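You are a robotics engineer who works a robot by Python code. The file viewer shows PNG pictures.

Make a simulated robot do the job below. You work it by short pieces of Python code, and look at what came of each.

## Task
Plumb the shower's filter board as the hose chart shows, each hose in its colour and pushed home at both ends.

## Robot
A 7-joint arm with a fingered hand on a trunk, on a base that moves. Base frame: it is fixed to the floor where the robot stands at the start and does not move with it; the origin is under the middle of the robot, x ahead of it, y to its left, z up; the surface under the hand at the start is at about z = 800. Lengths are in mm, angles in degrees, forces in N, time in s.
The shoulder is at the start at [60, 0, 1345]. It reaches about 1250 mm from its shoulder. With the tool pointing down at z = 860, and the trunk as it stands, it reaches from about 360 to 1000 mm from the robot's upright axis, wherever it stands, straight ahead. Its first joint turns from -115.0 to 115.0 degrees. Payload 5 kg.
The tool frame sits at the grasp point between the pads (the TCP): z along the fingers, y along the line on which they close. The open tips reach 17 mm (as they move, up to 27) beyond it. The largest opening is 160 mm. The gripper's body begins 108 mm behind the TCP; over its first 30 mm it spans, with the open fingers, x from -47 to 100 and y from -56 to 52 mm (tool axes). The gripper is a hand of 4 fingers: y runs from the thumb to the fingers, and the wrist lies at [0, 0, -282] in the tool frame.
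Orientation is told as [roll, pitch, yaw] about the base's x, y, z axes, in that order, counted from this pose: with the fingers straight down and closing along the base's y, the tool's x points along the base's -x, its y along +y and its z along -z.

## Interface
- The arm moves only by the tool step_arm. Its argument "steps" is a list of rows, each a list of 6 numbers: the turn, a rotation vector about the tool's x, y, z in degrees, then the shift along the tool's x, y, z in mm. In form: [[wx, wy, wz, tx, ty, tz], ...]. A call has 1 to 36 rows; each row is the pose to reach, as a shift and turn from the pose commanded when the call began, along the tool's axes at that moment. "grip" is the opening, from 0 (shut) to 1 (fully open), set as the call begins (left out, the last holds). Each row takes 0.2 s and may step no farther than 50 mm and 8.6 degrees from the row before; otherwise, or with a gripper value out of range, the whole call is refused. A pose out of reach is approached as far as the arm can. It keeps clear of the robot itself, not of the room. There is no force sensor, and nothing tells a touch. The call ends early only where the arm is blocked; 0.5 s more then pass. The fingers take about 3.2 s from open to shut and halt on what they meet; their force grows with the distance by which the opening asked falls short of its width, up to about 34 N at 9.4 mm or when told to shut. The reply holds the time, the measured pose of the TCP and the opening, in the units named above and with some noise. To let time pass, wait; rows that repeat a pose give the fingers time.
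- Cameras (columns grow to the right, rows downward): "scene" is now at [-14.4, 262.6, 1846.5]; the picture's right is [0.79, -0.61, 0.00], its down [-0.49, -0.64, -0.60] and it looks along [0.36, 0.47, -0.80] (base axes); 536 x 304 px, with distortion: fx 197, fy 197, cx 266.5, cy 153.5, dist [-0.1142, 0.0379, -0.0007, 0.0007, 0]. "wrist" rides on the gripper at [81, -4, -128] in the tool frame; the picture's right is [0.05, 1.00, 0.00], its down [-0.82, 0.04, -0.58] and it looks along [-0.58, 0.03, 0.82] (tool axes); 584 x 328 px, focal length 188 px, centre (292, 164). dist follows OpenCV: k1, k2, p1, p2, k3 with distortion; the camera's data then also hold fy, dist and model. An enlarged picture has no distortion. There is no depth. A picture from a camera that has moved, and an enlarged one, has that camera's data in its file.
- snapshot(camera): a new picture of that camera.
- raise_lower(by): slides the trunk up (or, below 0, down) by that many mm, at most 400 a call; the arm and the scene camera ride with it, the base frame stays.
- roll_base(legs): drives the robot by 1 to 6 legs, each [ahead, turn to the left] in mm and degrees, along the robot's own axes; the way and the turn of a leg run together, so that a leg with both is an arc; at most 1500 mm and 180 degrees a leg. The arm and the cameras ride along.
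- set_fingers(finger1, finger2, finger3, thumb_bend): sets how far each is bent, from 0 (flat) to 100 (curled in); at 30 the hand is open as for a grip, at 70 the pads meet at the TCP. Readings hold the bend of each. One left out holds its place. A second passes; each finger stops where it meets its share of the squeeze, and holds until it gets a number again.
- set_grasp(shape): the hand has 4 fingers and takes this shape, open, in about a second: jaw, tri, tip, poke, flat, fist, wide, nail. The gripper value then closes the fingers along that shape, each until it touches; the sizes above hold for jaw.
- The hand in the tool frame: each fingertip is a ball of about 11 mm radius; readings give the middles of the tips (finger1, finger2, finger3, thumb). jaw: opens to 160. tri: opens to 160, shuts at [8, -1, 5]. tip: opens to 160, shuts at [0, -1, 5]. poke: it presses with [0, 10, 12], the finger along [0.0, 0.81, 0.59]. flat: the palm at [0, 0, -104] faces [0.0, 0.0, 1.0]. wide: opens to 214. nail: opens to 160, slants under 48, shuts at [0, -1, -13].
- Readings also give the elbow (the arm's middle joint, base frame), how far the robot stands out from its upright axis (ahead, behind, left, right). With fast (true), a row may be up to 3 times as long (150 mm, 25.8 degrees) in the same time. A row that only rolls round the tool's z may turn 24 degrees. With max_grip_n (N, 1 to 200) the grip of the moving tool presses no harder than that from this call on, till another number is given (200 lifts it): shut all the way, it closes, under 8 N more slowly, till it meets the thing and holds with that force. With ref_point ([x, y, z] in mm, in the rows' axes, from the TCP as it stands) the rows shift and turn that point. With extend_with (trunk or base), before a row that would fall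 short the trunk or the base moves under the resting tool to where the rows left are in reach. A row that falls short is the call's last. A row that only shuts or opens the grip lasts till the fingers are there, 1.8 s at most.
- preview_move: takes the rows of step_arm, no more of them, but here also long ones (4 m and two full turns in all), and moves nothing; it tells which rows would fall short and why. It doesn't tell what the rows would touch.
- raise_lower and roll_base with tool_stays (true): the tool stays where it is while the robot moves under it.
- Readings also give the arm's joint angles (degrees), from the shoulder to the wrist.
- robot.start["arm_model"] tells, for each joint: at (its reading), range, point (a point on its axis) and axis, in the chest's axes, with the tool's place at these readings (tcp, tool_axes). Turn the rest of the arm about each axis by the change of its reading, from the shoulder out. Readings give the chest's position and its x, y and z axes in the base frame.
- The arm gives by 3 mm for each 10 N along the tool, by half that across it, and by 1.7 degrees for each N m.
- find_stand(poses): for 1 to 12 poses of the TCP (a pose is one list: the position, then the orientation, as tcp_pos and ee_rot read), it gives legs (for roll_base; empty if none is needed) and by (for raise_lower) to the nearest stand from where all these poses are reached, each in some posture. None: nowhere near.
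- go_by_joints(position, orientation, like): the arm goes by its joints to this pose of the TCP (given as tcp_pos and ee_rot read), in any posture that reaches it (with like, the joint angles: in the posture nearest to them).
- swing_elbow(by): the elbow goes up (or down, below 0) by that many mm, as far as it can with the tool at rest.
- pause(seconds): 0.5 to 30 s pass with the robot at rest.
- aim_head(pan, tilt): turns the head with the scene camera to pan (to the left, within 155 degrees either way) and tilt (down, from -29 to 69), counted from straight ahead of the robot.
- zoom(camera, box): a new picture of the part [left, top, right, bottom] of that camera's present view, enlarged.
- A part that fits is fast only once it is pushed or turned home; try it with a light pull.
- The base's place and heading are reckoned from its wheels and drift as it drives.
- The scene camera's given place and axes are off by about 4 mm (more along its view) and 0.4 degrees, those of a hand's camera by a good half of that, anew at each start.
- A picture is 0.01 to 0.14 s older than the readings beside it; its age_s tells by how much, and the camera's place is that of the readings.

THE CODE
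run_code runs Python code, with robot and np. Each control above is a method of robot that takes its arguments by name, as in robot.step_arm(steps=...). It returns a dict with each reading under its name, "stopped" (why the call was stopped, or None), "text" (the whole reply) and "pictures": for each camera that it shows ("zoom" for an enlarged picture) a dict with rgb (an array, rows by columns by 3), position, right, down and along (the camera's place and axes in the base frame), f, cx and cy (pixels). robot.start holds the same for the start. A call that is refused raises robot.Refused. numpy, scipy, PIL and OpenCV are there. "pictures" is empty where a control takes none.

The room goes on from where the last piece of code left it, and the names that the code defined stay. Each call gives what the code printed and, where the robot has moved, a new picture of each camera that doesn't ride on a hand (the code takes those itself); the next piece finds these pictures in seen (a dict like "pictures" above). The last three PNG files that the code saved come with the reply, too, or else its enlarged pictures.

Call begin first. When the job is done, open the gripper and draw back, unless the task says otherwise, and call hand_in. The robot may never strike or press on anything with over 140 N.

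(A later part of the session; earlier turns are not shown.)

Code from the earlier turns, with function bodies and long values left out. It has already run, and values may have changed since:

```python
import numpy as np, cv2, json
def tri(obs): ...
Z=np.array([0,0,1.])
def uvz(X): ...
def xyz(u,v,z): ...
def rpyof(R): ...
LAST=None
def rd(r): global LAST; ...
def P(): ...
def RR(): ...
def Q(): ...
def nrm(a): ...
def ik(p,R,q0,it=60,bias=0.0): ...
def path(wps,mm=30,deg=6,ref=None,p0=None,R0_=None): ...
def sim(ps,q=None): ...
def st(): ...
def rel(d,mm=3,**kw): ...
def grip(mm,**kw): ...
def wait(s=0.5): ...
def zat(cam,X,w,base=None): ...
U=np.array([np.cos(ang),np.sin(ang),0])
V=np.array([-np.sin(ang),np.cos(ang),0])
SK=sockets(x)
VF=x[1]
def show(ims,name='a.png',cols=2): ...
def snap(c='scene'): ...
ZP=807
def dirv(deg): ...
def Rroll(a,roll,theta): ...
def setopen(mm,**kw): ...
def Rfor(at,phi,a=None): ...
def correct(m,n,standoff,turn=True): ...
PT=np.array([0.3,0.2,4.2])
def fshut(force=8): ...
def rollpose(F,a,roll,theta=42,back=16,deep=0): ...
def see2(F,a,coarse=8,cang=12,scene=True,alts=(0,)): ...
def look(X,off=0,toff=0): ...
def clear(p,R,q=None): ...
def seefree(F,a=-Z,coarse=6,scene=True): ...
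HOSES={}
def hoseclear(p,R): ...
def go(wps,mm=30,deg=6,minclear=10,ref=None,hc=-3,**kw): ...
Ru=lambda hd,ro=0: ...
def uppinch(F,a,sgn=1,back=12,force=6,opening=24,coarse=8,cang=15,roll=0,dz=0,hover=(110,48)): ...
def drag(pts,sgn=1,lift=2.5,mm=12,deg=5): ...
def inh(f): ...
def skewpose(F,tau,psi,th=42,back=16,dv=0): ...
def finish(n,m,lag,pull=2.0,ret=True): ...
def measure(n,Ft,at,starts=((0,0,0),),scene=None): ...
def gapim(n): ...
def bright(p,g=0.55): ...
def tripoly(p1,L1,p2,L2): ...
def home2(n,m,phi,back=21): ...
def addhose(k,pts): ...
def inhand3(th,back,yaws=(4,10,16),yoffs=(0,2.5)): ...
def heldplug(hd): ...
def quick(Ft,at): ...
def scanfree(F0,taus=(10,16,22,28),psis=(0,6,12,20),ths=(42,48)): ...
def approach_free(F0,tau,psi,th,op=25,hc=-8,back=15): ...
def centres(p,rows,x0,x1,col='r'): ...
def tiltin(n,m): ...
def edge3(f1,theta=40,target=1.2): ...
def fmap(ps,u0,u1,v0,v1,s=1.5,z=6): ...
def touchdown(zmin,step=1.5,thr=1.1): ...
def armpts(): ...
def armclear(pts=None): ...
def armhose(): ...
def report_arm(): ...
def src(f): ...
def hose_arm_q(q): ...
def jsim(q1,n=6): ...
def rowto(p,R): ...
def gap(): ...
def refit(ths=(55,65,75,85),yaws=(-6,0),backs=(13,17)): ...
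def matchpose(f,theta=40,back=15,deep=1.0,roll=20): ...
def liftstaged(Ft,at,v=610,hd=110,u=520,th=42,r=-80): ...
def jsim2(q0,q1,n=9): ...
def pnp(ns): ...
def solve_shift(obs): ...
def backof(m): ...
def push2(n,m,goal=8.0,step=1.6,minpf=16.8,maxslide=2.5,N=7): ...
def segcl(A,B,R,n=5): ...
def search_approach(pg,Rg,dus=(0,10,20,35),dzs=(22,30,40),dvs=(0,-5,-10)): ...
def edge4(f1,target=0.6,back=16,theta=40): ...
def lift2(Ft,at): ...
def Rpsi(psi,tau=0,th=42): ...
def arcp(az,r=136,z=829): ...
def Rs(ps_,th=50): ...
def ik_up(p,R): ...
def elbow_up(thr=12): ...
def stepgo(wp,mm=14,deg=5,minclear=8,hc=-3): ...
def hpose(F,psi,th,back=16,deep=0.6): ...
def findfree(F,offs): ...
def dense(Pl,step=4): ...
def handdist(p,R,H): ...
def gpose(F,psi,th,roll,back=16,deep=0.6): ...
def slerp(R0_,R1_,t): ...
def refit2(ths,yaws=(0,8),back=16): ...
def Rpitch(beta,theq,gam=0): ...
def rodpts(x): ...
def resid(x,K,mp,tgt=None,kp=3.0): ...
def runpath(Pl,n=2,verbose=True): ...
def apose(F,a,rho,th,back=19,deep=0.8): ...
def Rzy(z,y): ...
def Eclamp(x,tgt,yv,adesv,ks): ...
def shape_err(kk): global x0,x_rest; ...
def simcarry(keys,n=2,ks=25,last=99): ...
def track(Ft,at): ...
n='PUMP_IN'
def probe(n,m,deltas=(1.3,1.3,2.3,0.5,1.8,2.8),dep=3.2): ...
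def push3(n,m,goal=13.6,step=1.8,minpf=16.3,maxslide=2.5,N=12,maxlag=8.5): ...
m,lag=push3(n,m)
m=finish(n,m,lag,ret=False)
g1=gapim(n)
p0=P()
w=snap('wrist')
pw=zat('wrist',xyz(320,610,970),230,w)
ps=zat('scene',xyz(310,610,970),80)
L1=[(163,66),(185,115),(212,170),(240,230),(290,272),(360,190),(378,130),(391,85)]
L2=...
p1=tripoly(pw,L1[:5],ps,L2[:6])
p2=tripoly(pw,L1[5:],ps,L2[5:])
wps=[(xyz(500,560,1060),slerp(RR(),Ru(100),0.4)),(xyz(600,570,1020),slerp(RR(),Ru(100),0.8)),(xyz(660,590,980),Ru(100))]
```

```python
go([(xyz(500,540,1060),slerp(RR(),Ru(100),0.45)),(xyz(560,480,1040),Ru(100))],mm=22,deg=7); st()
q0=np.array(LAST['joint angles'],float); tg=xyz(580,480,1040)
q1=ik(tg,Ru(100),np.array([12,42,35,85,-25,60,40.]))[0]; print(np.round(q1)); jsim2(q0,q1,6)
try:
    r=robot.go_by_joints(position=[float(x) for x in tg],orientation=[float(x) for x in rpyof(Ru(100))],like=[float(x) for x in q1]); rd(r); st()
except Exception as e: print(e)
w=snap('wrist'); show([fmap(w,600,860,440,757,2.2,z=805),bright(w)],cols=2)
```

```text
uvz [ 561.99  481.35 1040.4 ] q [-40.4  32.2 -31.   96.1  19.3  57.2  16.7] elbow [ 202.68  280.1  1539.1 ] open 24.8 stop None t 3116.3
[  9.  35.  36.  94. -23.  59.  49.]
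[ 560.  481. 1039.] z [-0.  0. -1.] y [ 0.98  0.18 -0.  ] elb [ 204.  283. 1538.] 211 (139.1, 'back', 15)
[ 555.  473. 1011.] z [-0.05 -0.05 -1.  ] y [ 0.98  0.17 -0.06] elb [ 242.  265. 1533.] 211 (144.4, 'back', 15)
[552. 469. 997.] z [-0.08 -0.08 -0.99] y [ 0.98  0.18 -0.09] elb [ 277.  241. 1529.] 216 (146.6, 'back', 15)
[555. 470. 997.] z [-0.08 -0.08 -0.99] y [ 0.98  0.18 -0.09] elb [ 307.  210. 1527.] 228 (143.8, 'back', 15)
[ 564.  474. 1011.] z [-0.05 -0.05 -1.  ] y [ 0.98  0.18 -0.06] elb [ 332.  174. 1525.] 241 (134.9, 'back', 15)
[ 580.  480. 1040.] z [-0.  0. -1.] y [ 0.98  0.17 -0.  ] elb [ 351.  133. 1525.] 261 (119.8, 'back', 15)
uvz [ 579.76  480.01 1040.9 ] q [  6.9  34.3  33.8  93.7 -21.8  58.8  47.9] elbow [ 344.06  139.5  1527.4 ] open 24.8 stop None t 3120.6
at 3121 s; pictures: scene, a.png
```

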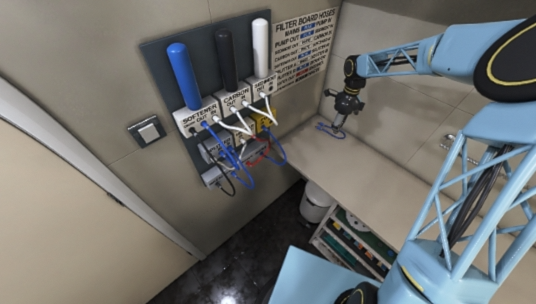

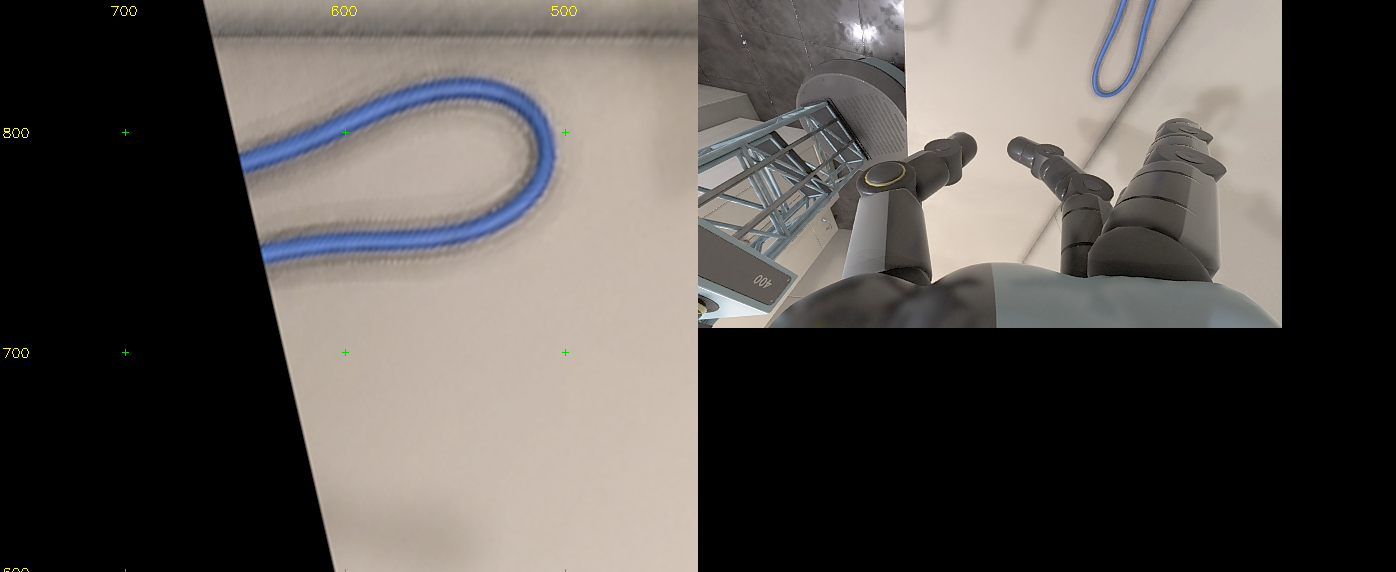

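```python
grip(0,max_grip_n=5); rd(robot.set_fingers(finger1=0,finger3=0)); print(LAST['fingertips'])
wps=[(xyz(660,510,980),Ru(140)),(xyz(750,545,900),Ru(180)),(xyz(776,552,850),Ru(180))]
for k in range(1,4): print(sim(path(wps[:k],20,7)))
print(sim(path(wps+[(xyz(776,552,817),Ru(180)),(xyz(700,430,817),Ru(180))],20,7)))
go(wps,mm=22,deg=7,minclear=4); st()
w=snap('wrist'); show([fmap(w,680,860,460,720,2.5,z=803),bright(w)],cols=2)
```

```text
[[30.5, 120.1, -10.4], [-0.5, 7.7, 5.6], [-29.8, 123.8, -14.3], [0.1, -11.1, 4.5]]
(array([  9.05,  48.09,  39.31,  81.13, -32.2 ,  62.23,  10.13]), np.float64(3.801263135551453e-06), (64.7, 'back', 15))
(array([  6.98,  64.39,  43.17,  61.49, -41.65,  68.19, -32.46]), np.float64(6.573824245948897e-06), (32.0, 'back', 21))
(array([  4.93,  70.14,  41.61,  54.47, -42.36,  67.99, -35.11]), np.float64(7.0370778949587934e-06), (6.0, 'back', 21))
(array([ 16.54,  59.21,  39.36,  85.77, -44.24,  51.35, -28.3 ]), np.float64(7.0370778949587934e-06), (-1.2, 'table', 12))
uvz [776.24 552.75 850.7 ] q [  5.1  70.3  42.2  54.3 -42.7  68.1 -35.2] elbow [ 500.64  209.98 1271.4 ] open 123.9 stop None t 3127.4
at 3128 s; pictures: scene, a.png
```

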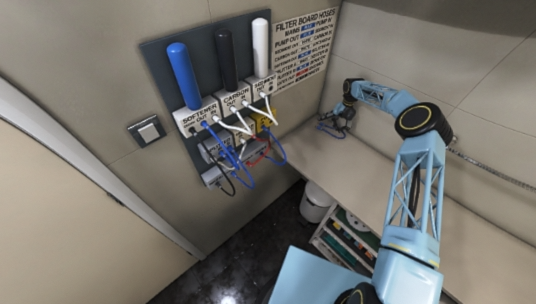

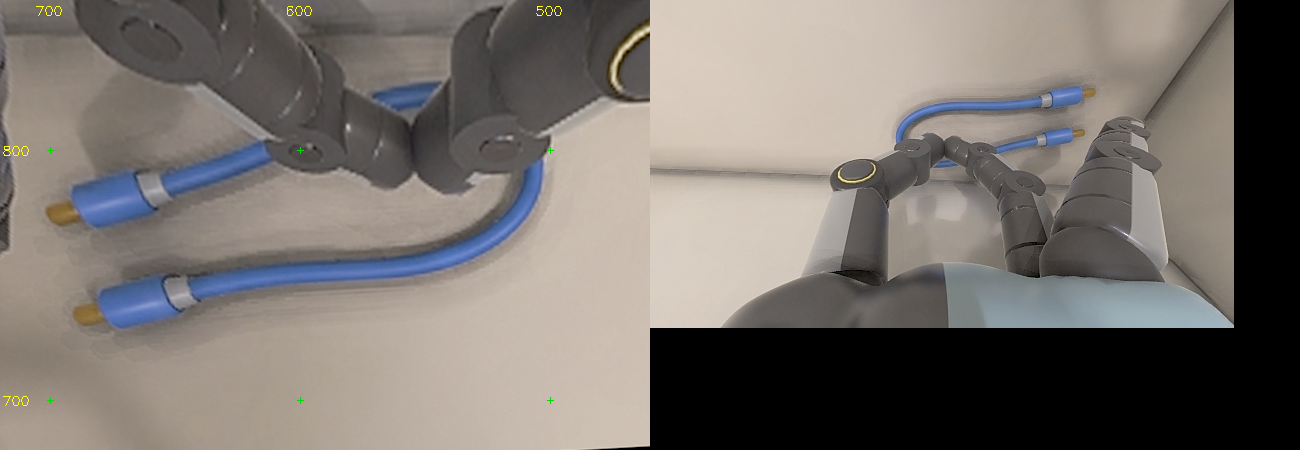

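```python
Rg=Ru(180)
go([(xyz(776,552,817.6),Rg)],mm=6,minclear=-4); st()
go([(xyz(760,520,817.6),Rg),(xyz(700,450,817.6),Rg)],mm=8,minclear=-4); st()
w=snap('wrist'); show([bright(w),bright(zat('scene',xyz(720,520,800),70))])
```

```text
uvz [775.69 554.32 819.3 ] q [  4.6  72.2  41.1  54.2 -43.   66.1 -35.1] elbow [ 503.41  213.43 1255.5 ] open 119.4 stop None t 3129.6
uvz [700.54 448.91 817.7 ] q [ 15.8  60.3  40.8  84.  -45.4  52.7 -27.3] elbow [ 493.14  118.54 1350.6 ] open 116.3 stop None t 3133.4
at 3134 s; pictures: scene, a.png
```

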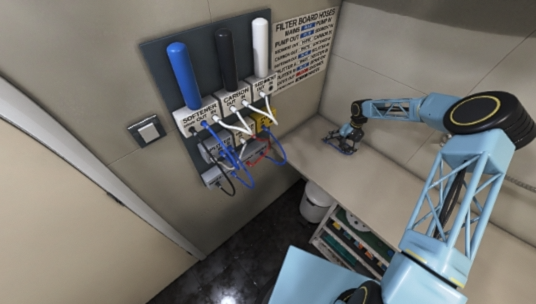

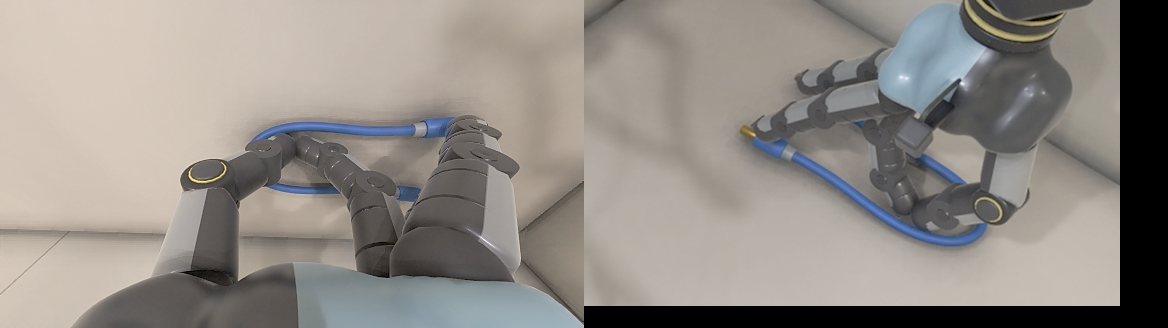

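```python
go([(xyz(610,385,817.8),Rg)],mm=9,minclear=-4); print(LAST['fingertips'])
go([(P()+V*8+U*5+Z*4,Rg),(P()+V*10+U*5+Z*60,Rg)],mm=10,minclear=-4)
setopen(28,max_grip_n=8)
go([(xyz(600,450,930),Ru(135)),(xyz(590,500,940),Ru(92))],mm=22,deg=7); st()
w=snap('wrist'); show([fmap(w,480,740,320,620,2.5,z=805),bright(w)],cols=2)
```

```text
[[29.7, 124.1, -14.5], [0.3, 8.9, 6.4], [-29.8, 123.8, -14.3], [-0.4, -10.0, 3.0]]
uvz [590.28 500.54 940.7 ] q [  0.4  41.4  26.   93.2 -22.2  51.   56.3] elbow [ 376.6   186.15 1486.4 ] open 29.2 stop None t 3143.5
at 3144 s; pictures: scene, a.png
```

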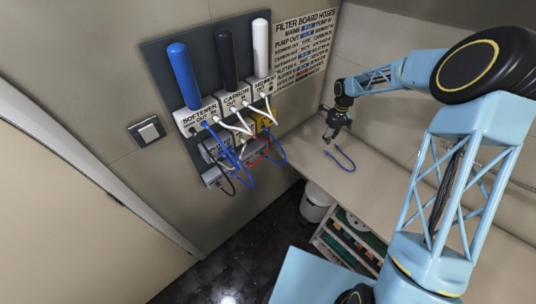

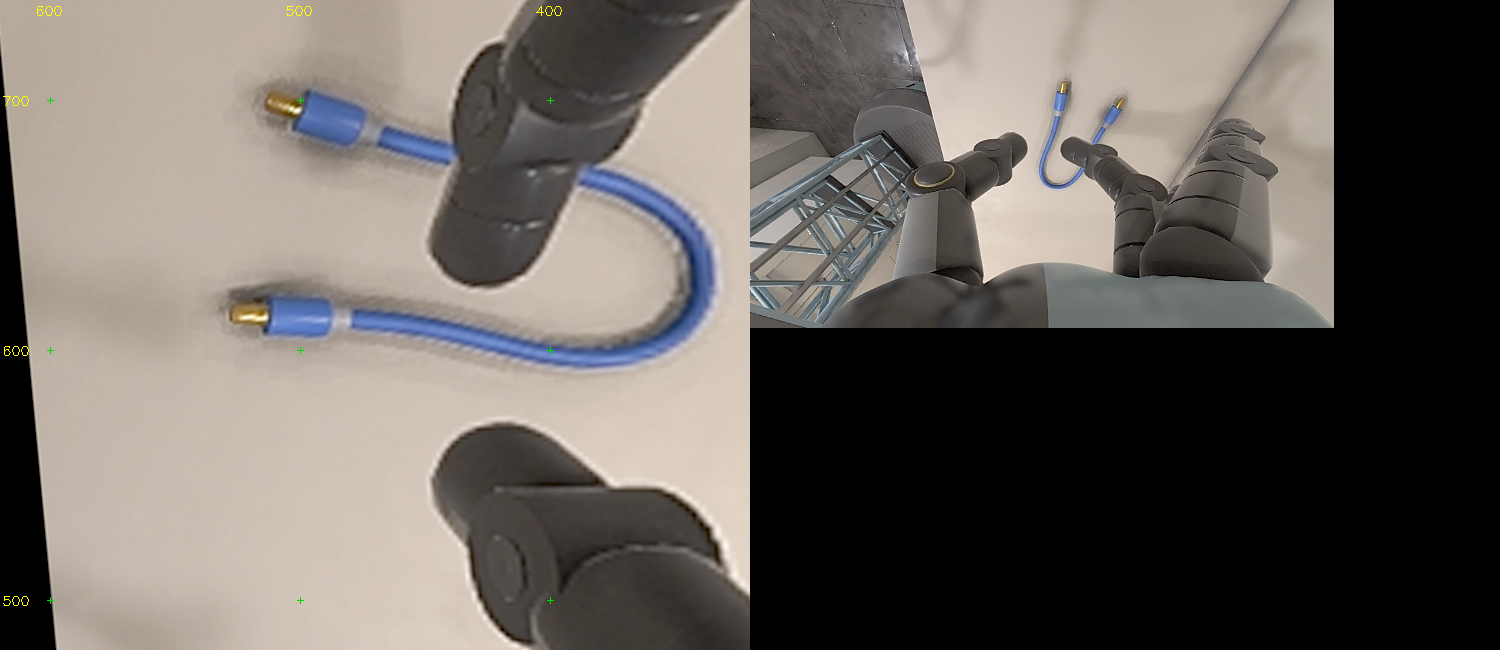

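```python
ims=uppinch(xyz(614,512,ZP),dirv(88),sgn=1,hover=(48,),dz=0.6,back=11)
drag([(560,492,105),(505,492,112),(470,555,114),(440,610,114),(429.5,630,114)],sgn=1,lift=1.5,mm=13)
f,ims2=heldplug(114); show(ims+ims2)
```

```text
plug [615.02 514.27 809.05] head 87.5 pitch 0.0 sc 0.89
uvz [614.32 503.61 818.44] q [ -2.   51.6  21.4  90.7 -25.1  42.3  61.3] elbow [ 421.39  220.75 1413.8 ] open 22.5 stop None t 3149.5
gap 33.7 [[31.0, 121.5, -11.9], [-0.2, 11.8, 3.9], [-30.0, 122.3, -12.8], [0.6, -21.9, 4.6]]
gap 34.2
uvz [431.86 632.13 821.4 ] q [-15.1  51.2  27.3  94.4 -32.   42.5  58.2] elbow [ 362.46  300.8  1419.9 ] open 134.2 stop None t 3158.1
[423.94 639.57 811.01] 114.33123887354766 0.8431372549019608 [-0.41  0.91  0.02]
at 3159 s; pictures: scene, a.png
```

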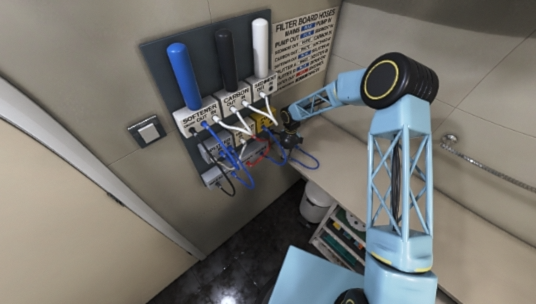

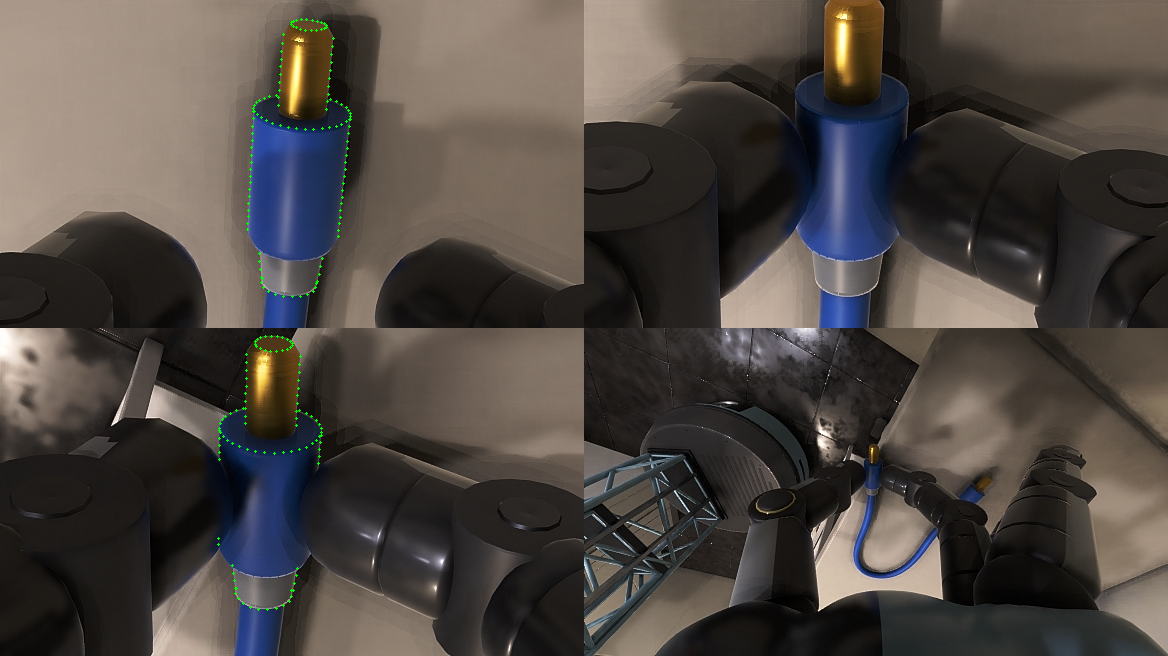

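```python
rel(U*0.3-Z*1.6,mm=2); setopen(33,max_grip_n=8); rel(Z*30,mm=8); setopen(24,max_grip_n=8)
F=f['F'].copy(); F[2]=ZP; a=nrm(f['a']*[1,1,0])
pg,Rg,s_=rollpose(F,a,22)
go([(P()-V*30+Z*10,RR()),(pg+s_*50-V*15,Rg),(pg+s_*45,Rg)],mm=25,deg=8,minclear=3); st()
if 3<LAST['joint angles'][2]<42:
    rd(robot.swing_elbow(by=-60)); st()
if 3<LAST['joint angles'][2]<42:
    rd(robot.swing_elbow(by=-40)); st()
f1,ims=see2(F,a); show(list(ims))
```

```text
uvz [414.29 614.81 850.8 ] q [ 16.6  55.8  43.7 122.1 -44.  -17.3  39. ] elbow [ 477.96  108.68 1388.9 ] open 23.8 stop None t 3165.6
plug [425.26 639.46 808.14] head 112.0 pitch -0.2 145 151
at 3166 s; pictures: scene, a.png
```

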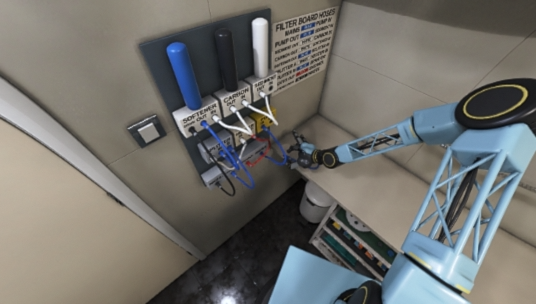

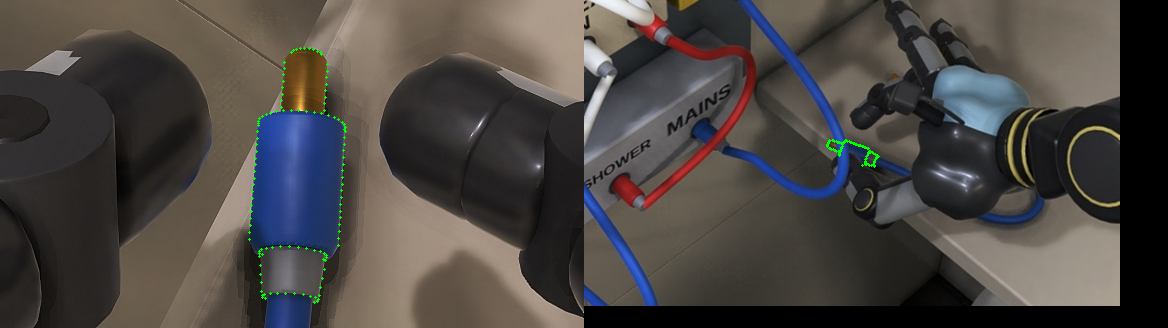

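```python
Ft,at,dp,sc,ims=edge4(f1,target=0.5,back=17)
if -0.3<dp<2.3 and sc>0.6:
    go([(P()+Z*10+U*8,RR()),(xyz(475,615,835),Rroll(dirv(110),10,42))],mm=14,deg=6,minclear=-20)
    Ft,at,dp,sc,im=quick(Ft,at); ims.append(im); print(LAST['fingertips'])
show(ims)
```

```text
shift 1.6885518986559327
plug [424.02 638.43 807.64] head 113.1 pitch 0.1 122 131
plug [424.02 638.26 807.93] head 112.9 pitch -0.2 80 87
  rel: theta 40.1 yaw -0.7 back 17.8 off [ 0.61  0.74 -0.51]
   deep -0.79 finger z 813.3
plug [423.66 638.98 808.21] head 113.2 pitch 0.1 78 91
  rel: theta 40.5 yaw -0.9 back 18.3 off [-0.59  1.22  0.53]
   deep 0.79 finger z 814.7
gap 34.1 [[29.3, 125.2, -15.2], [0.1, 18.4, 6.4], [-29.7, 122.0, -13.3], [-0.1, -15.7, 4.0]]
t 3175.0 theta 40.9 yaw -1.5 back 18.5 deep 1.30 y 2.2 gap 34.1 sc 0.87
t 3176.9 theta 41.9 yaw -2.0 back 18.6 deep 1.87 y 2.7 gap 34.8 sc 0.79
t 3179.0 theta 43.6 yaw -2.0 back 18.4 deep 1.40 y 2.7 gap 34.8 sc 0.92
[[29.3, 125.2, -15.2], [-0.1, 19.1, 6.2], [-29.7, 122.0, -13.3], [-0.1, -15.7, 4.0]]
at 3179 s; pictures: scene, a.png
```

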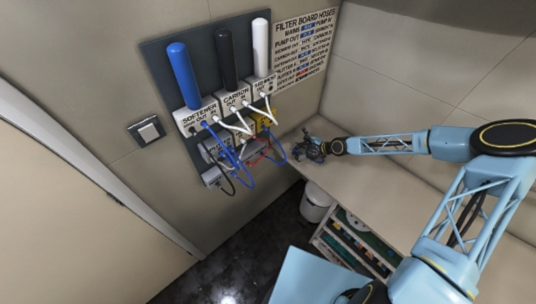

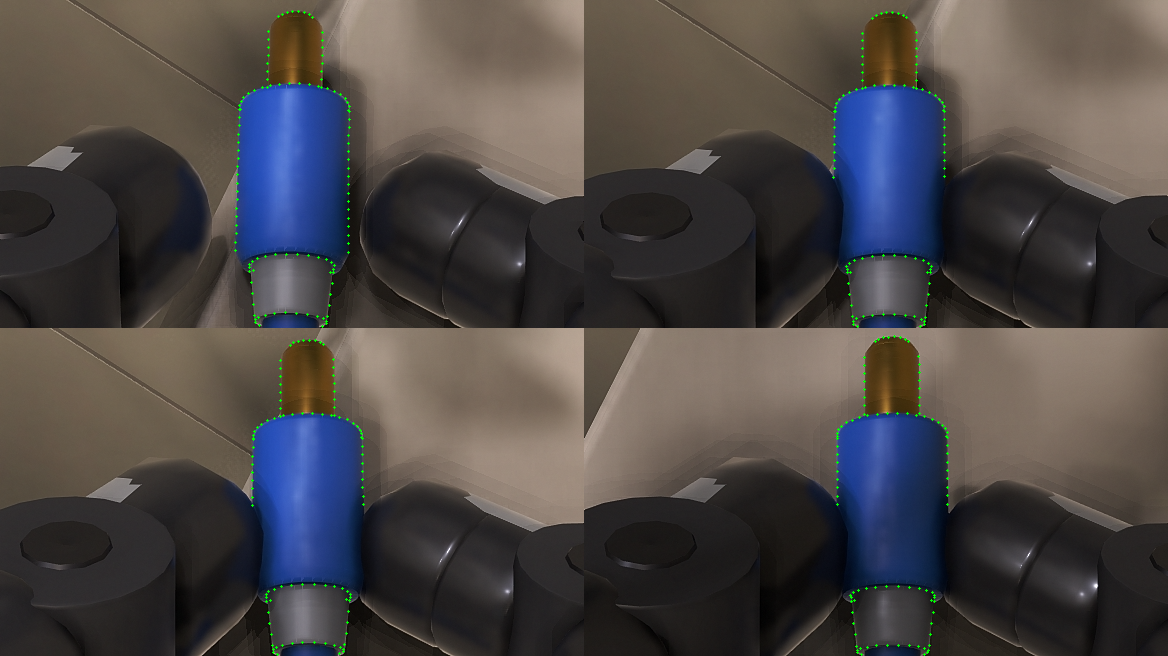

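```python
grip(0,max_grip_n=24); wait(0.5); print(LAST['fingertips'],LAST['bend'])
rd(robot.set_fingers(finger1=0,finger3=0))
Ft,at,sc,im=track(Ft,at); print(LAST['fingertips']); show([im,bright(snap('wrist'))])
```

```text
[[30.1, 99.0, 2.7], [-0.4, 18.3, 6.0], [-29.9, 103.0, 1.1], [-0.3, -14.1, 2.4]] [23.0, 67.0, 19.0, 68.0]
t 3181.9 theta 44.9 yaw -2.6 back 17.7 deep 0.57 y 3.0 gap 32.4 sc 0.91
[[30.0, 125.6, -16.1], [-0.4, 18.3, 6.0], [-29.9, 120.3, -11.1], [-0.3, -14.1, 2.4]]
at 3182 s; pictures: scene, a.png
```

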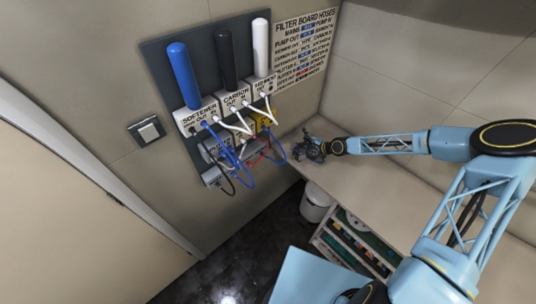

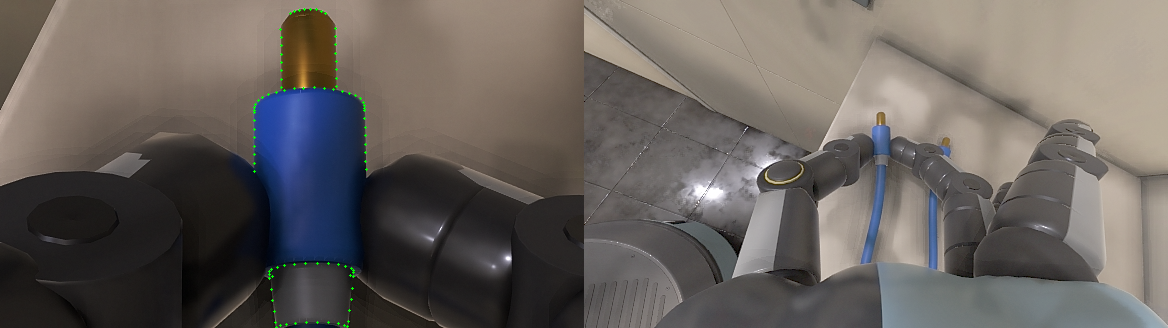

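```python
a=dirv(110)
wps=[(xyz(490,612,862),Rroll(a,-5,42)),(xyz(505,610,905),Rroll(a,-28,42)),(xyz(515,610,955),Rroll(a,-62,42)),(xyz(510,605,1060),Rroll(dirv(100),-76,43))]
o=sim(path(wps,20,7)); print(o)
if o[1]<0.05 and o[0][5]>0:
    ims=[]
    for part in (wps[:3],wps[3:]):
        go(part,mm=20,deg=7,minclear=-5); Ft,at,sc,im=track(Ft,at); ims.append(im)
    st(); show(ims+[bright(zat('scene',xyz(520,570,980),70))])
n='SED_IN'
for ph in (62,70,80):
    Rg=Rfor(at,ph); pT=SK[n]+V*14-Rg@(Ft+at*14); print(ph,clear(pT,Rg),hoseclear(pT,Rg),sim(path([(pT+U*80-V*70,Rg),(pT,Rg)],20,6)))
```

```text
(array([30.19, 83.05, 77.66, 80.38,  3.09, 68.18, 71.65]), np.float64(9.529466017189869e-06), (21.8, 'table', 15))
t 3185.6 theta 47.3 yaw -3.9 back 17.4 deep 0.17 y 3.1 gap 32.4 sc 0.91
t 3189.2 theta 46.6 yaw -4.3 back 17.2 deep -0.19 y 3.1 gap 32.4 sc 0.93
uvz [ 509.82  606.59 1059.4 ] q [30.4 83.9 79.2 80.5  1.1 67.7 73.4] elbow [ 549.98   14.53 1179.4 ] open 129.8 stop None t 3189.2
62 (0.7, 'row1', 13) (21.0, 'w3', 7, 11) (array([29.27, 58.96, 83.56, 97.34,  7.18, 44.24, 83.04]), np.float64(4.927996726357074e-06), (0.7, 'row1', 13))
70 (0.7, 'row1', 13) (25.4, 'w3', 7, 11) (array([29.16, 62.72, 83.83, 96.8 , 10.8 , 45.41, 83.91]), np.float64(5.034868802658963e-06), (0.7, 'row1', 13))
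80 (0.7, 'row1', 13) (31.1, 'w3', 7, 11) (array([29.07, 67.36, 84.19, 96.58, 15.41, 46.32, 85.  ]), np.float64(5.1690264489201e-06), (0.7, 'row1', 13))
at 3190 s; pictures: scene, a.png
```

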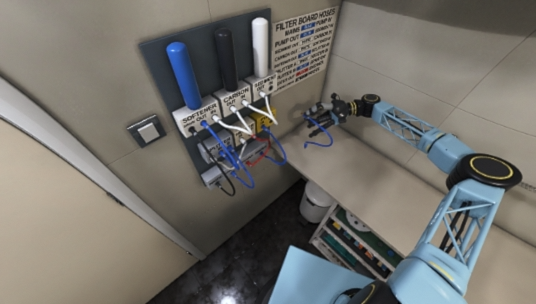

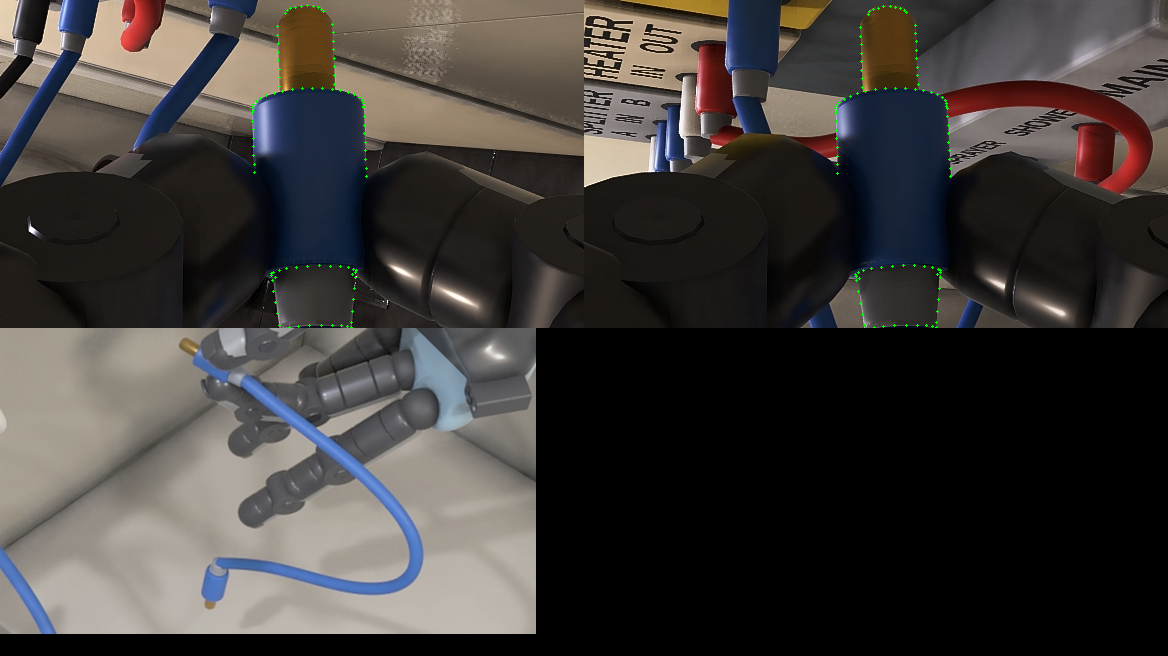

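```python
n='SED_IN'; phi=70
Rg=Rfor(at,phi); tipt=Ft+at*14; pT=SK[n]-V*10-Rg@tipt
go([(xyz(480,600,1170),slerp(RR(),Rg,0.7)),(pT+U*40-V*35,Rg),(pT,Rg)],mm=16,deg=5,minclear=3); st(); report_arm()
Ft,at,sc,im=track(Ft,at)
m=measure(n,Ft,at); show(m['ims']+[bright(zat('scene',xyz(370,620,1130),90))])
```

```text
uvz [ 367.24  654.75 1226.2 ] q [32.4 65.1 87.  99.6  7.  45.2 86.3] elbow [ 510.83    2.84 1345.2 ] open 129.8 stop None t 3194.4
[ 367.  655. 1226.] elbow [ 512.    2. 1343.] hose 243 {'table': 368, 'wall': 241, 'trolley': 404, 'bin': 739, 'row3': 225} None
t 3195.2 theta 48.4 yaw -4.5 back 17.7 deep 1.09 y 3.2 gap 32.4 sc 0.88
tip [ -2.15 -10.2    0.76] tilt u 2.0 z 1.3 sc 0.90/-1.00 Ft [12.68  2.06 17.6 ] th 48.9
at 3197 s; pictures: scene, a.png
```

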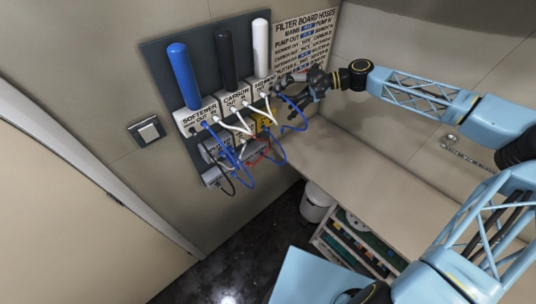

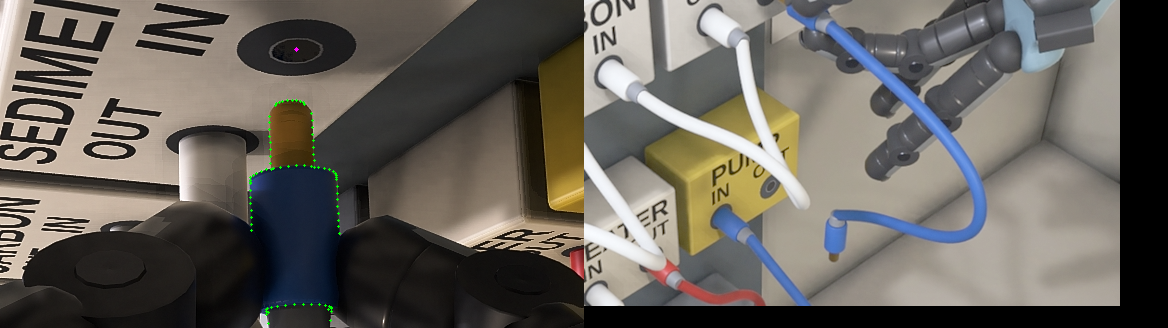

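```python
correct(m,n,2.8); m=measure(n,m['Ft'],m['at'])
m,ok=probe(n,m,deltas=(1.3,1.3,0.4,2.1,0.8,1.7)); print(ok); ims=[gapim(n)]
if ok:
    m,lag=push3(n,m,goal=9.0,N=6,maxlag=5); ims+=[gapim(n)]
show(m['ims']+ims)
```

```text
tip [-0.28 -3.38 -0.96] tilt u -0.1 z -0.1 sc 0.85/-1.00 Ft [12.91  2.06 17.11] th 48.9  
tip [-0.12 -3.23 -0.22] tilt u 0.1 z -0.1 sc 0.87/-1.00 Ft [12.88  2.04 17.25] th 49.1  
tip [-1.43 -3.17 -0.48] tilt u -0.0 z -0.1 sc 0.91/-1.00 Ft [13.02  2.05 16.84] th 48.9  
tip [-0.89  3.75 -0.29] tilt u 0.8 z 0.9 sc 0.83/-1.00 Ft [12.86  1.9  17.69] th 50.0  
  delta 1.3 back 18.1 gap 32.6
True
tip [-2.39  4.05 -1.06] tilt u -4.5 z -1.8 sc 0.90/-1.00 Ft [12.34  2.01 16.74] th 44.1  
   cmd 1.8 lag 1.1 pf 26.7 back 17.2 gap 32.6
tip [-2.53  4.32 -1.18] tilt u -5.5 z -2.7 sc 0.90/-1.00 Ft [12.27  2.13 16.29] th 42.9  
   cmd 3.6 lag 2.1 pf 25.9 back 16.8 gap 32.6
tip [-1.86  6.51 -0.73] tilt u -4.6 z -1.4 sc 0.86/-1.00 Ft [12.65  2.02 15.96] th 44.2  
   cmd 5.4 lag 2.3 pf 24.3 back 16.8 gap 32.6
tip [-1.32  7.26 -0.41] tilt u -4.3 z -1.2 sc 0.87/-1.00 Ft [12.7   2.06 15.84] th 44.5  
   cmd 7.2 lag 3.6 pf 23.9 back 16.8 gap 32.6
tip [-2.81  9.07 -1.07] tilt u -1.5 z -0.5 sc 0.88/-1.00 Ft [12.71  2.21 16.2 ] th 47.4  
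   cmd 9.0 lag 3.1 pf 21.5 back 17.0 gap 32.6
at 3212 s; pictures: scene, a.png
```

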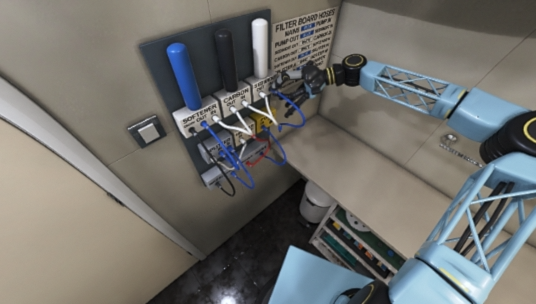

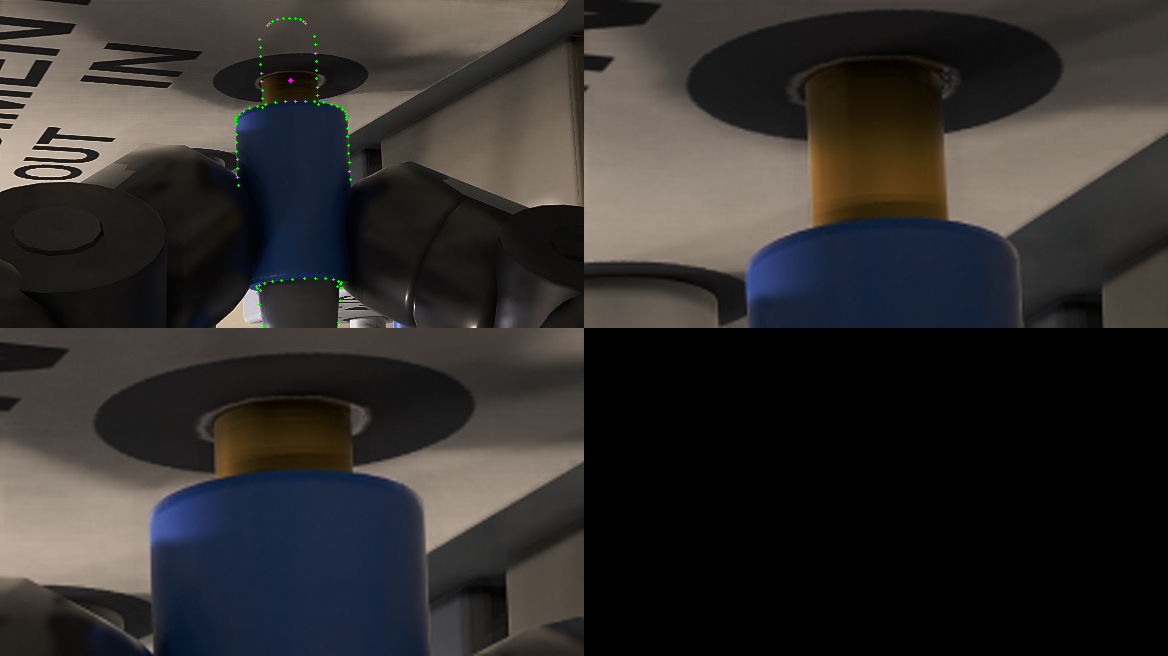

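```python
rel(-V*max(lag-0.5,0),mm=1)
m,lag=home2(n,m,68); show(m['ims']+[gapim(n)])
```

```text
tip [-0.63  7.03 -0.21] tilt u -4.2 z 0.8 sc 0.62/-1.00 Ft [12.11  2.04 18.34] th 36.1  
pinch off [-0.56  2.7  -2.8 ]
tip [-1.89  9.22 -0.62] tilt u 0.8 z 3.8 sc 0.89/-1.00 Ft [12.24 -0.44 23.95] th 41.9  
hard gap 31.4 [[29.8, 125.4, -16.7], [0.3, 15.3, 5.9], [-29.8, 125.5, -15.2], [0.7, -16.1, 3.1]]
tip [-1.66  9.03 -0.46] tilt u 0.9 z 4.0 sc 0.82/-1.00 Ft [12.1  -0.69 23.24] th 42.1  
tip [-1.35  8.58 -0.44] tilt u -1.2 z 1.5 sc 0.81/-1.00 Ft [11.05  0.26 23.92] th 39.3  
tip [-1.42  8.78 -0.56] tilt u -0.3 z 0.8 sc 0.83/-1.00 Ft [11.11  0.76 23.72] th 39.9  
   cmd 2.8 lag 2.5 pinch-face 26.6
tip [-1.5   9.84 -0.6 ] tilt u -0.7 z 0.6 sc 0.80/-1.00 Ft [10.83  0.78 23.51] th 39.4  
   cmd 5.1 lag 4.3 pinch-face 26.2
tip [-1.39 10.59 -0.57] tilt u -0.8 z 1.2 sc 0.85/-1.00 Ft [10.82  0.55 23.22] th 39.6  
   cmd 7.4 lag 5.7 pinch-face 25.2
tip [-0.88 13.86 -0.28] tilt u -1.4 z 0.4 sc 0.78/-1.00 Ft [10.63  0.77 23.17] th 38.9  
   cmd 9.7 lag 3.9 pinch-face 21.1
tip [-1.12 14.53 -0.31] tilt u -1.5 z 0.3 sc 0.82/-1.00 Ft [10.59  0.82 23.04] th 38.7  
   cmd 12.0 lag 5.8 pinch-face 20.7
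tip [-1.31 14.7  -0.43] tilt u -1.1 z 0.4 sc 0.81/-1.00 Ft [10.55  0.76 22.81] th 39.1  
   cmd 14.3 lag 7.7 pinch-face 20.4
tip [-0.79 14.55 -0.22] tilt u -0.5 z 0.1 sc 0.95/-1.00 Ft [10.59  1.18 22.1 ] th 39.7  
   cmd 16.6 lag 9.3 pinch-face 19.6
at 3234 s; pictures: scene, a.png
```

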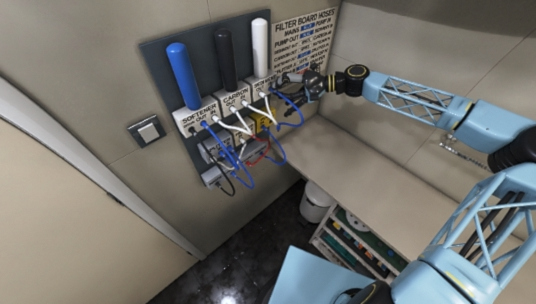

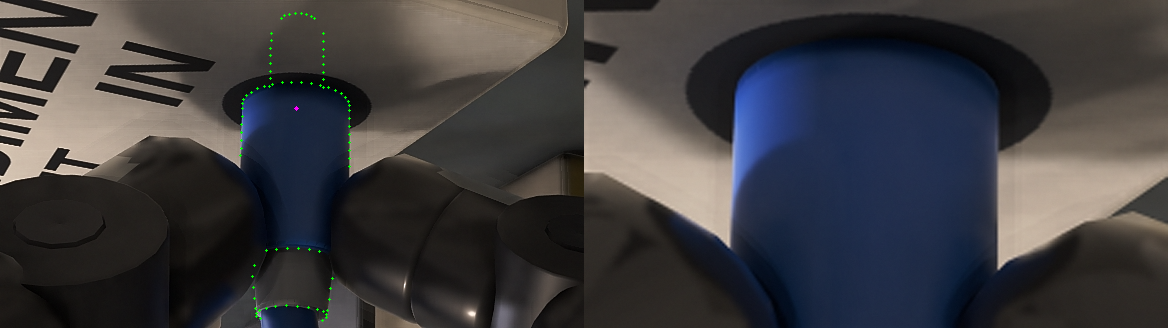

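```python
m=finish(n,m,lag,ret=False); g1=gapim(n)
p0=P()
go([(p0-V*5+U*4,None),(p0-V*18+U*28+Z*8,None),(p0-V*40+U*70+Z*15,None),(p0-V*85+U*105-Z*20,None),(p0-V*100+U*110-Z*70,None)],mm=9,minclear=-15,hc=-12); st(); wait(1.2)
look(xyz(370,640,1120))
w=snap('wrist'); pw=zat('wrist',xyz(368,610,1120),260,w); ps=zat('scene',xyz(368,610,1120),90)
show([bright(pw),bright(ps),g1])
```

```text
tip [-1.18 14.83 -0.4 ] tilt u 0.5 z 0.4 sc 0.86/-1.00 Ft [11.53  0.94 23.11] th 40.3  
tip [-1.02 14.64 -0.26] tilt u 1.1 z 0.6 sc 0.92/-1.00 Ft [11.67  1.57 23.62] th 41.0  
DEPTH pulled 14.8 released 14.6
uvz [ 480.12  575.57 1153.7 ] q [42.5 74.3 85.5 99.8  2.5 47.3 76.1] elbow [ 528.63  -85.96 1268.2 ] open 26.3 stop None t 3244.2
at 3247 s; pictures: scene, a.png
```

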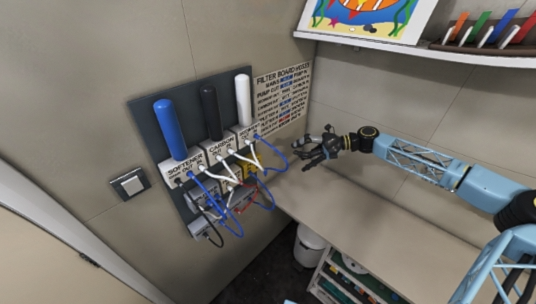

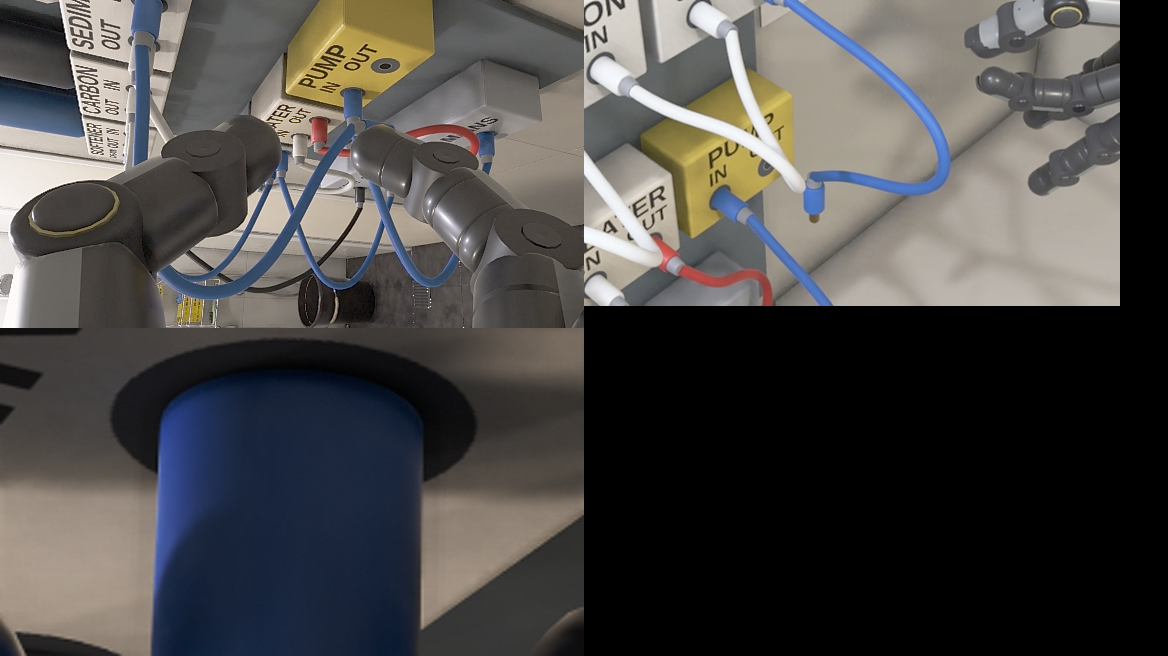

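```python
J,e_=tri([(pw,352,126),(ps,231,177)]); print('J',uvz(J),e_)
low=tripoly(pw,[(325,160),(297,215),(268,262),(230,288),(185,285)],ps,[(231,177),(260,176),(300,186),(335,188),(355,172),(360,148),(350,120)])
up=tripoly(pw,[(143,140),(143,80)],ps,[(360,148),(345,115),(310,78),(260,38),(210,2)])
F0=J-Z*32
addhose('b4',[(368,699,1220),(368,667,1220)]+[tuple(uvz(x)) for x in up[::-1]+low[::-1]])
HB=dense(np.vstack([HOSES['b4'][1:],J+0.5*(low[0]-J)]))
for tau in (10,16,22,28):
    for psi in (-8,0,8):
        pg,Rg,s_=skewpose(F0,tau,psi,42,back=16); print(tau,psi,clear(pg,Rg),hoseclear(pg,Rg),round(handdist(pg,Rg,HB),1))
```

```text
J [ 367.81  645.34 1074.81] [0.75256256109145, 0.7525625610915995]
[ 365.02  617.77 1094.63] [0.09 0.09]
[ 363.38  577.48 1113.01] [0.09 0.09]
[ 368.86  545.73 1132.76] [0.01 0.01]
[ 363.46  530.89 1153.97] [1.34 1.34]
[ 319.79  531.18 1172.91] [0.02 0.02]
[ 368.13  609.34 1211.2 ] [0.19 0.19]
[ 369.48  645.41 1215.81] [0.18 0.18]
10 -8 (-16.0, 'row2', 4) (14.6, 'b4', 7, 17) 15.4
10 0 (-14.2, 'row2', 4) (6.4, 'b4', 6, 17) 6.7
10 8 (-5.5, 'row2', 4) (-2.6, 'b4', 6, 17) -1.5
16 -8 (-9.1, 'row2', 4) (16.6, 'b4', 7, 17) 19.2
16 0 (-6.8, 'row2', 4) (10.4, 'b4', 6, 17) 12.3
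16 8 (-0.3, 'row2', 4) (4.2, 'b4', 6, 17) 5.2
22 -8 (-1.4, 'row2', 4) (20.6, 'b4', 7, 17) 21.2
22 0 (0.8, 'row2', 4) (16.1, 'b4', 7, 17) 17.7
22 8 (5.9, 'row2', 4) (12.4, 'b4', 7, 17) 11.7
28 -8 (6.4, 'row2', 4) (23.7, 'b3', 0, 11) 23.2
28 0 (8.3, 'row2', 4) (23.0, 'b4', 7, 17) 23.1
28 8 (12.5, 'row2', 4) (17.8, 'b4', 6, 26) 18.3
at 3247 s; pictures: none, as the robot has not moved
```

```python
Hs=uvz(HOSES['b4']); Hs[4,0]=365; addhose('b4',[tuple(x) for x in Hs]); print(np.round(Hs))
tau,psi,th_=24,2,43
setopen(25,max_grip_n=10)
pg,Rg,s_=skewpose(F0,tau,psi,th_,back=15)
wps=[(pg+s_*85-V*25+Z*10,Rg),(pg+s_*26-V*3,Rg)]; print(sim(path(wps+[(pg,Rg)],12,5)))
go(wps,mm=12,deg=5,minclear=0,hc=0); wait(0.6); st()
f,ims=seefree(F0,-Z,coarse=6,scene=False); allims=list(ims)
for k in range(4):
    if f['sc'][0]<0.6: break
    pg,Rg,s_=skewpose(f['F'],tau,psi,th_,back=15); go([(pg,Rg)],mm=4,deg=3,minclear=-2,hc=-15); wait(0.5)
    f,ims=seefree(f['F'],-Z,coarse=4,scene=False); Ft,at,b,off=inh(f); allims+=ims
    th=np.arctan2(at[0],at[2]); sv=np.array([np.cos(th),0,-np.sin(th)]); print('deep',-off@sv)
    if abs(-off@sv-0.4)<0.7 and abs(b-15)<1.4 and abs(off[1])<2: break
show(allims)
```

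```text
[[ 368.  699. 1220.]
 [ 368.  667. 1220.]
 [ 369.  645. 1216.]
 [ 368.  609. 1211.]
 [ 365.  531. 1173.]
 [ 363.  531. 1154.]
 [ 369.  546. 1133.]
 [ 363.  577. 1113.]
 [ 365.  618. 1095.]]
(array([  7.41,  47.22,  45.95,  89.81,  17.64,  64.66, 127.87]), np.float64(2.0808987435151994e-05), (3.3, 'row2', 4))
uvz [ 397.99  639.23 1059.3 ] q [ 13.2  53.8  56.   86.8   6.4  65.6 134.9] elbow [ 460.02  141.81 1412.5 ] open 26.3 stop None t 3252.6
free [ 366.59  645.48 1044.27] [ 0.02 -0.   -1.  ] [0.85] 86
free [ 366.58  646.06 1043.97] [ 0.02 -0.   -1.  ] [0.79] 91
  rel: theta 45.0 yaw 24.1 back 15.7 off [ 0.72 -0.88 -0.16]
deep -0.6243338891356524
free [ 366.69  646.04 1043.29] [ 0.02 -0.   -1.  ] [0.88] 87
  rel: theta 45.2 yaw 23.8 back 15.5 off [ 0.13 -0.15 -0.04]
deep -0.11475809002498046
at 3258 s; pictures: scene, a.png
```

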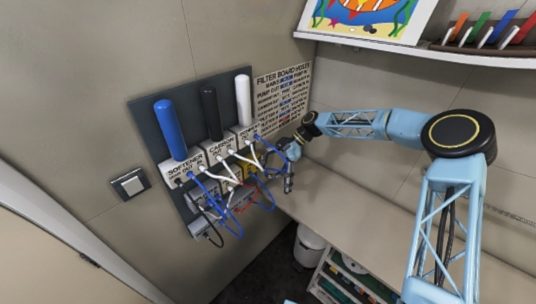

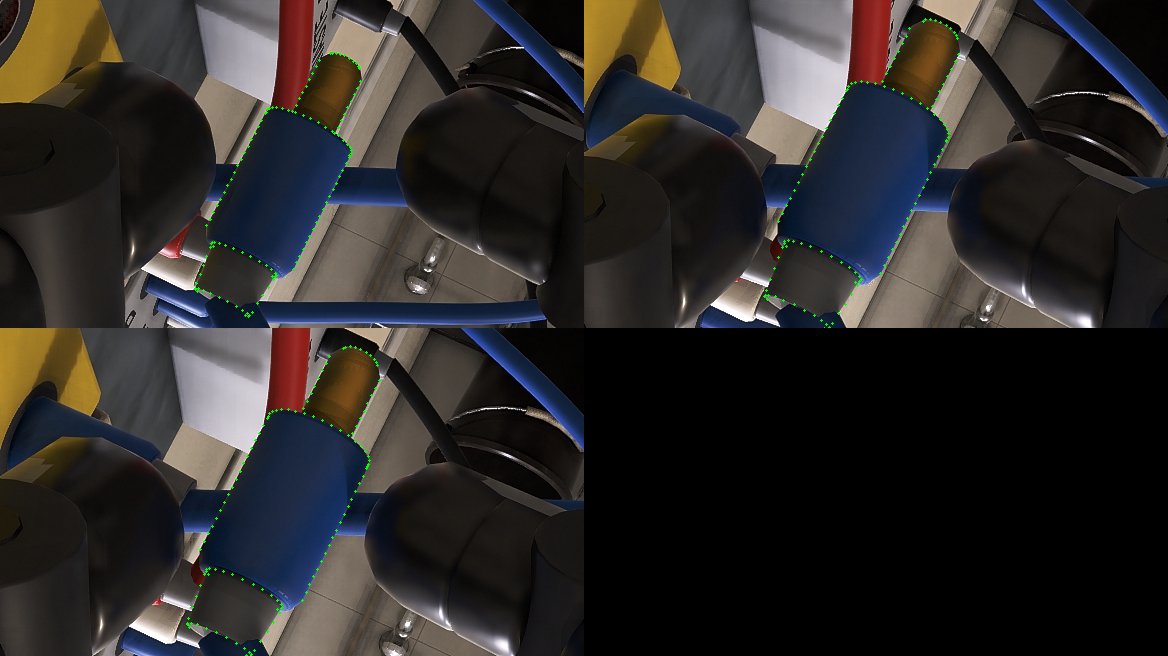

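```python
rel(RR()@sv*0.6,mm=1)
fshut(10); Ft,at,im,sc=inhand3(45,17,(4,10,16,22)); Ft,at,dp,sc,im=quick(Ft,at); ims=[im]
if sc>0.6 and -0.8<dp<2.4:
    grip(0,max_grip_n=24); wait(0.5); rd(robot.set_fingers(finger1=0,finger3=0)); print(LAST['fingertips'])
    Ft,at,im,sc=inhand3(45,17.5,(0,5,10)); Ft,at,dp,sc,im=quick(Ft,at); ims.append(im)
show(ims)
```

```text
gap 35.6 [[30.2, 124.1, -15.1], [0.0, 21.6, 8.0], [-29.8, 125.5, -15.2], [0.1, -14.0, 3.6]]
  rel: theta 46.1 yaw 6.5 back 17.9 off [-0.5   4.84 -0.28]
   sc 0.87
t 3260.6 theta 46.1 yaw 6.5 back 18.0 deep 0.44 y 4.9 gap 35.6 sc 0.87
[[29.8, 122.9, -13.7], [-0.3, 20.0, 5.6], [-30.3, 103.3, 2.3], [0.1, -14.0, 3.6]]
  rel: theta 46.5 yaw 5.3 back 17.8 off [-0.65  4.59  0.07]
   sc 0.90
t 3263.2 theta 46.4 yaw 5.3 back 17.7 deep 0.26 y 4.6 gap 34.0 sc 0.90
at 3263 s; pictures: scene, a.png
```

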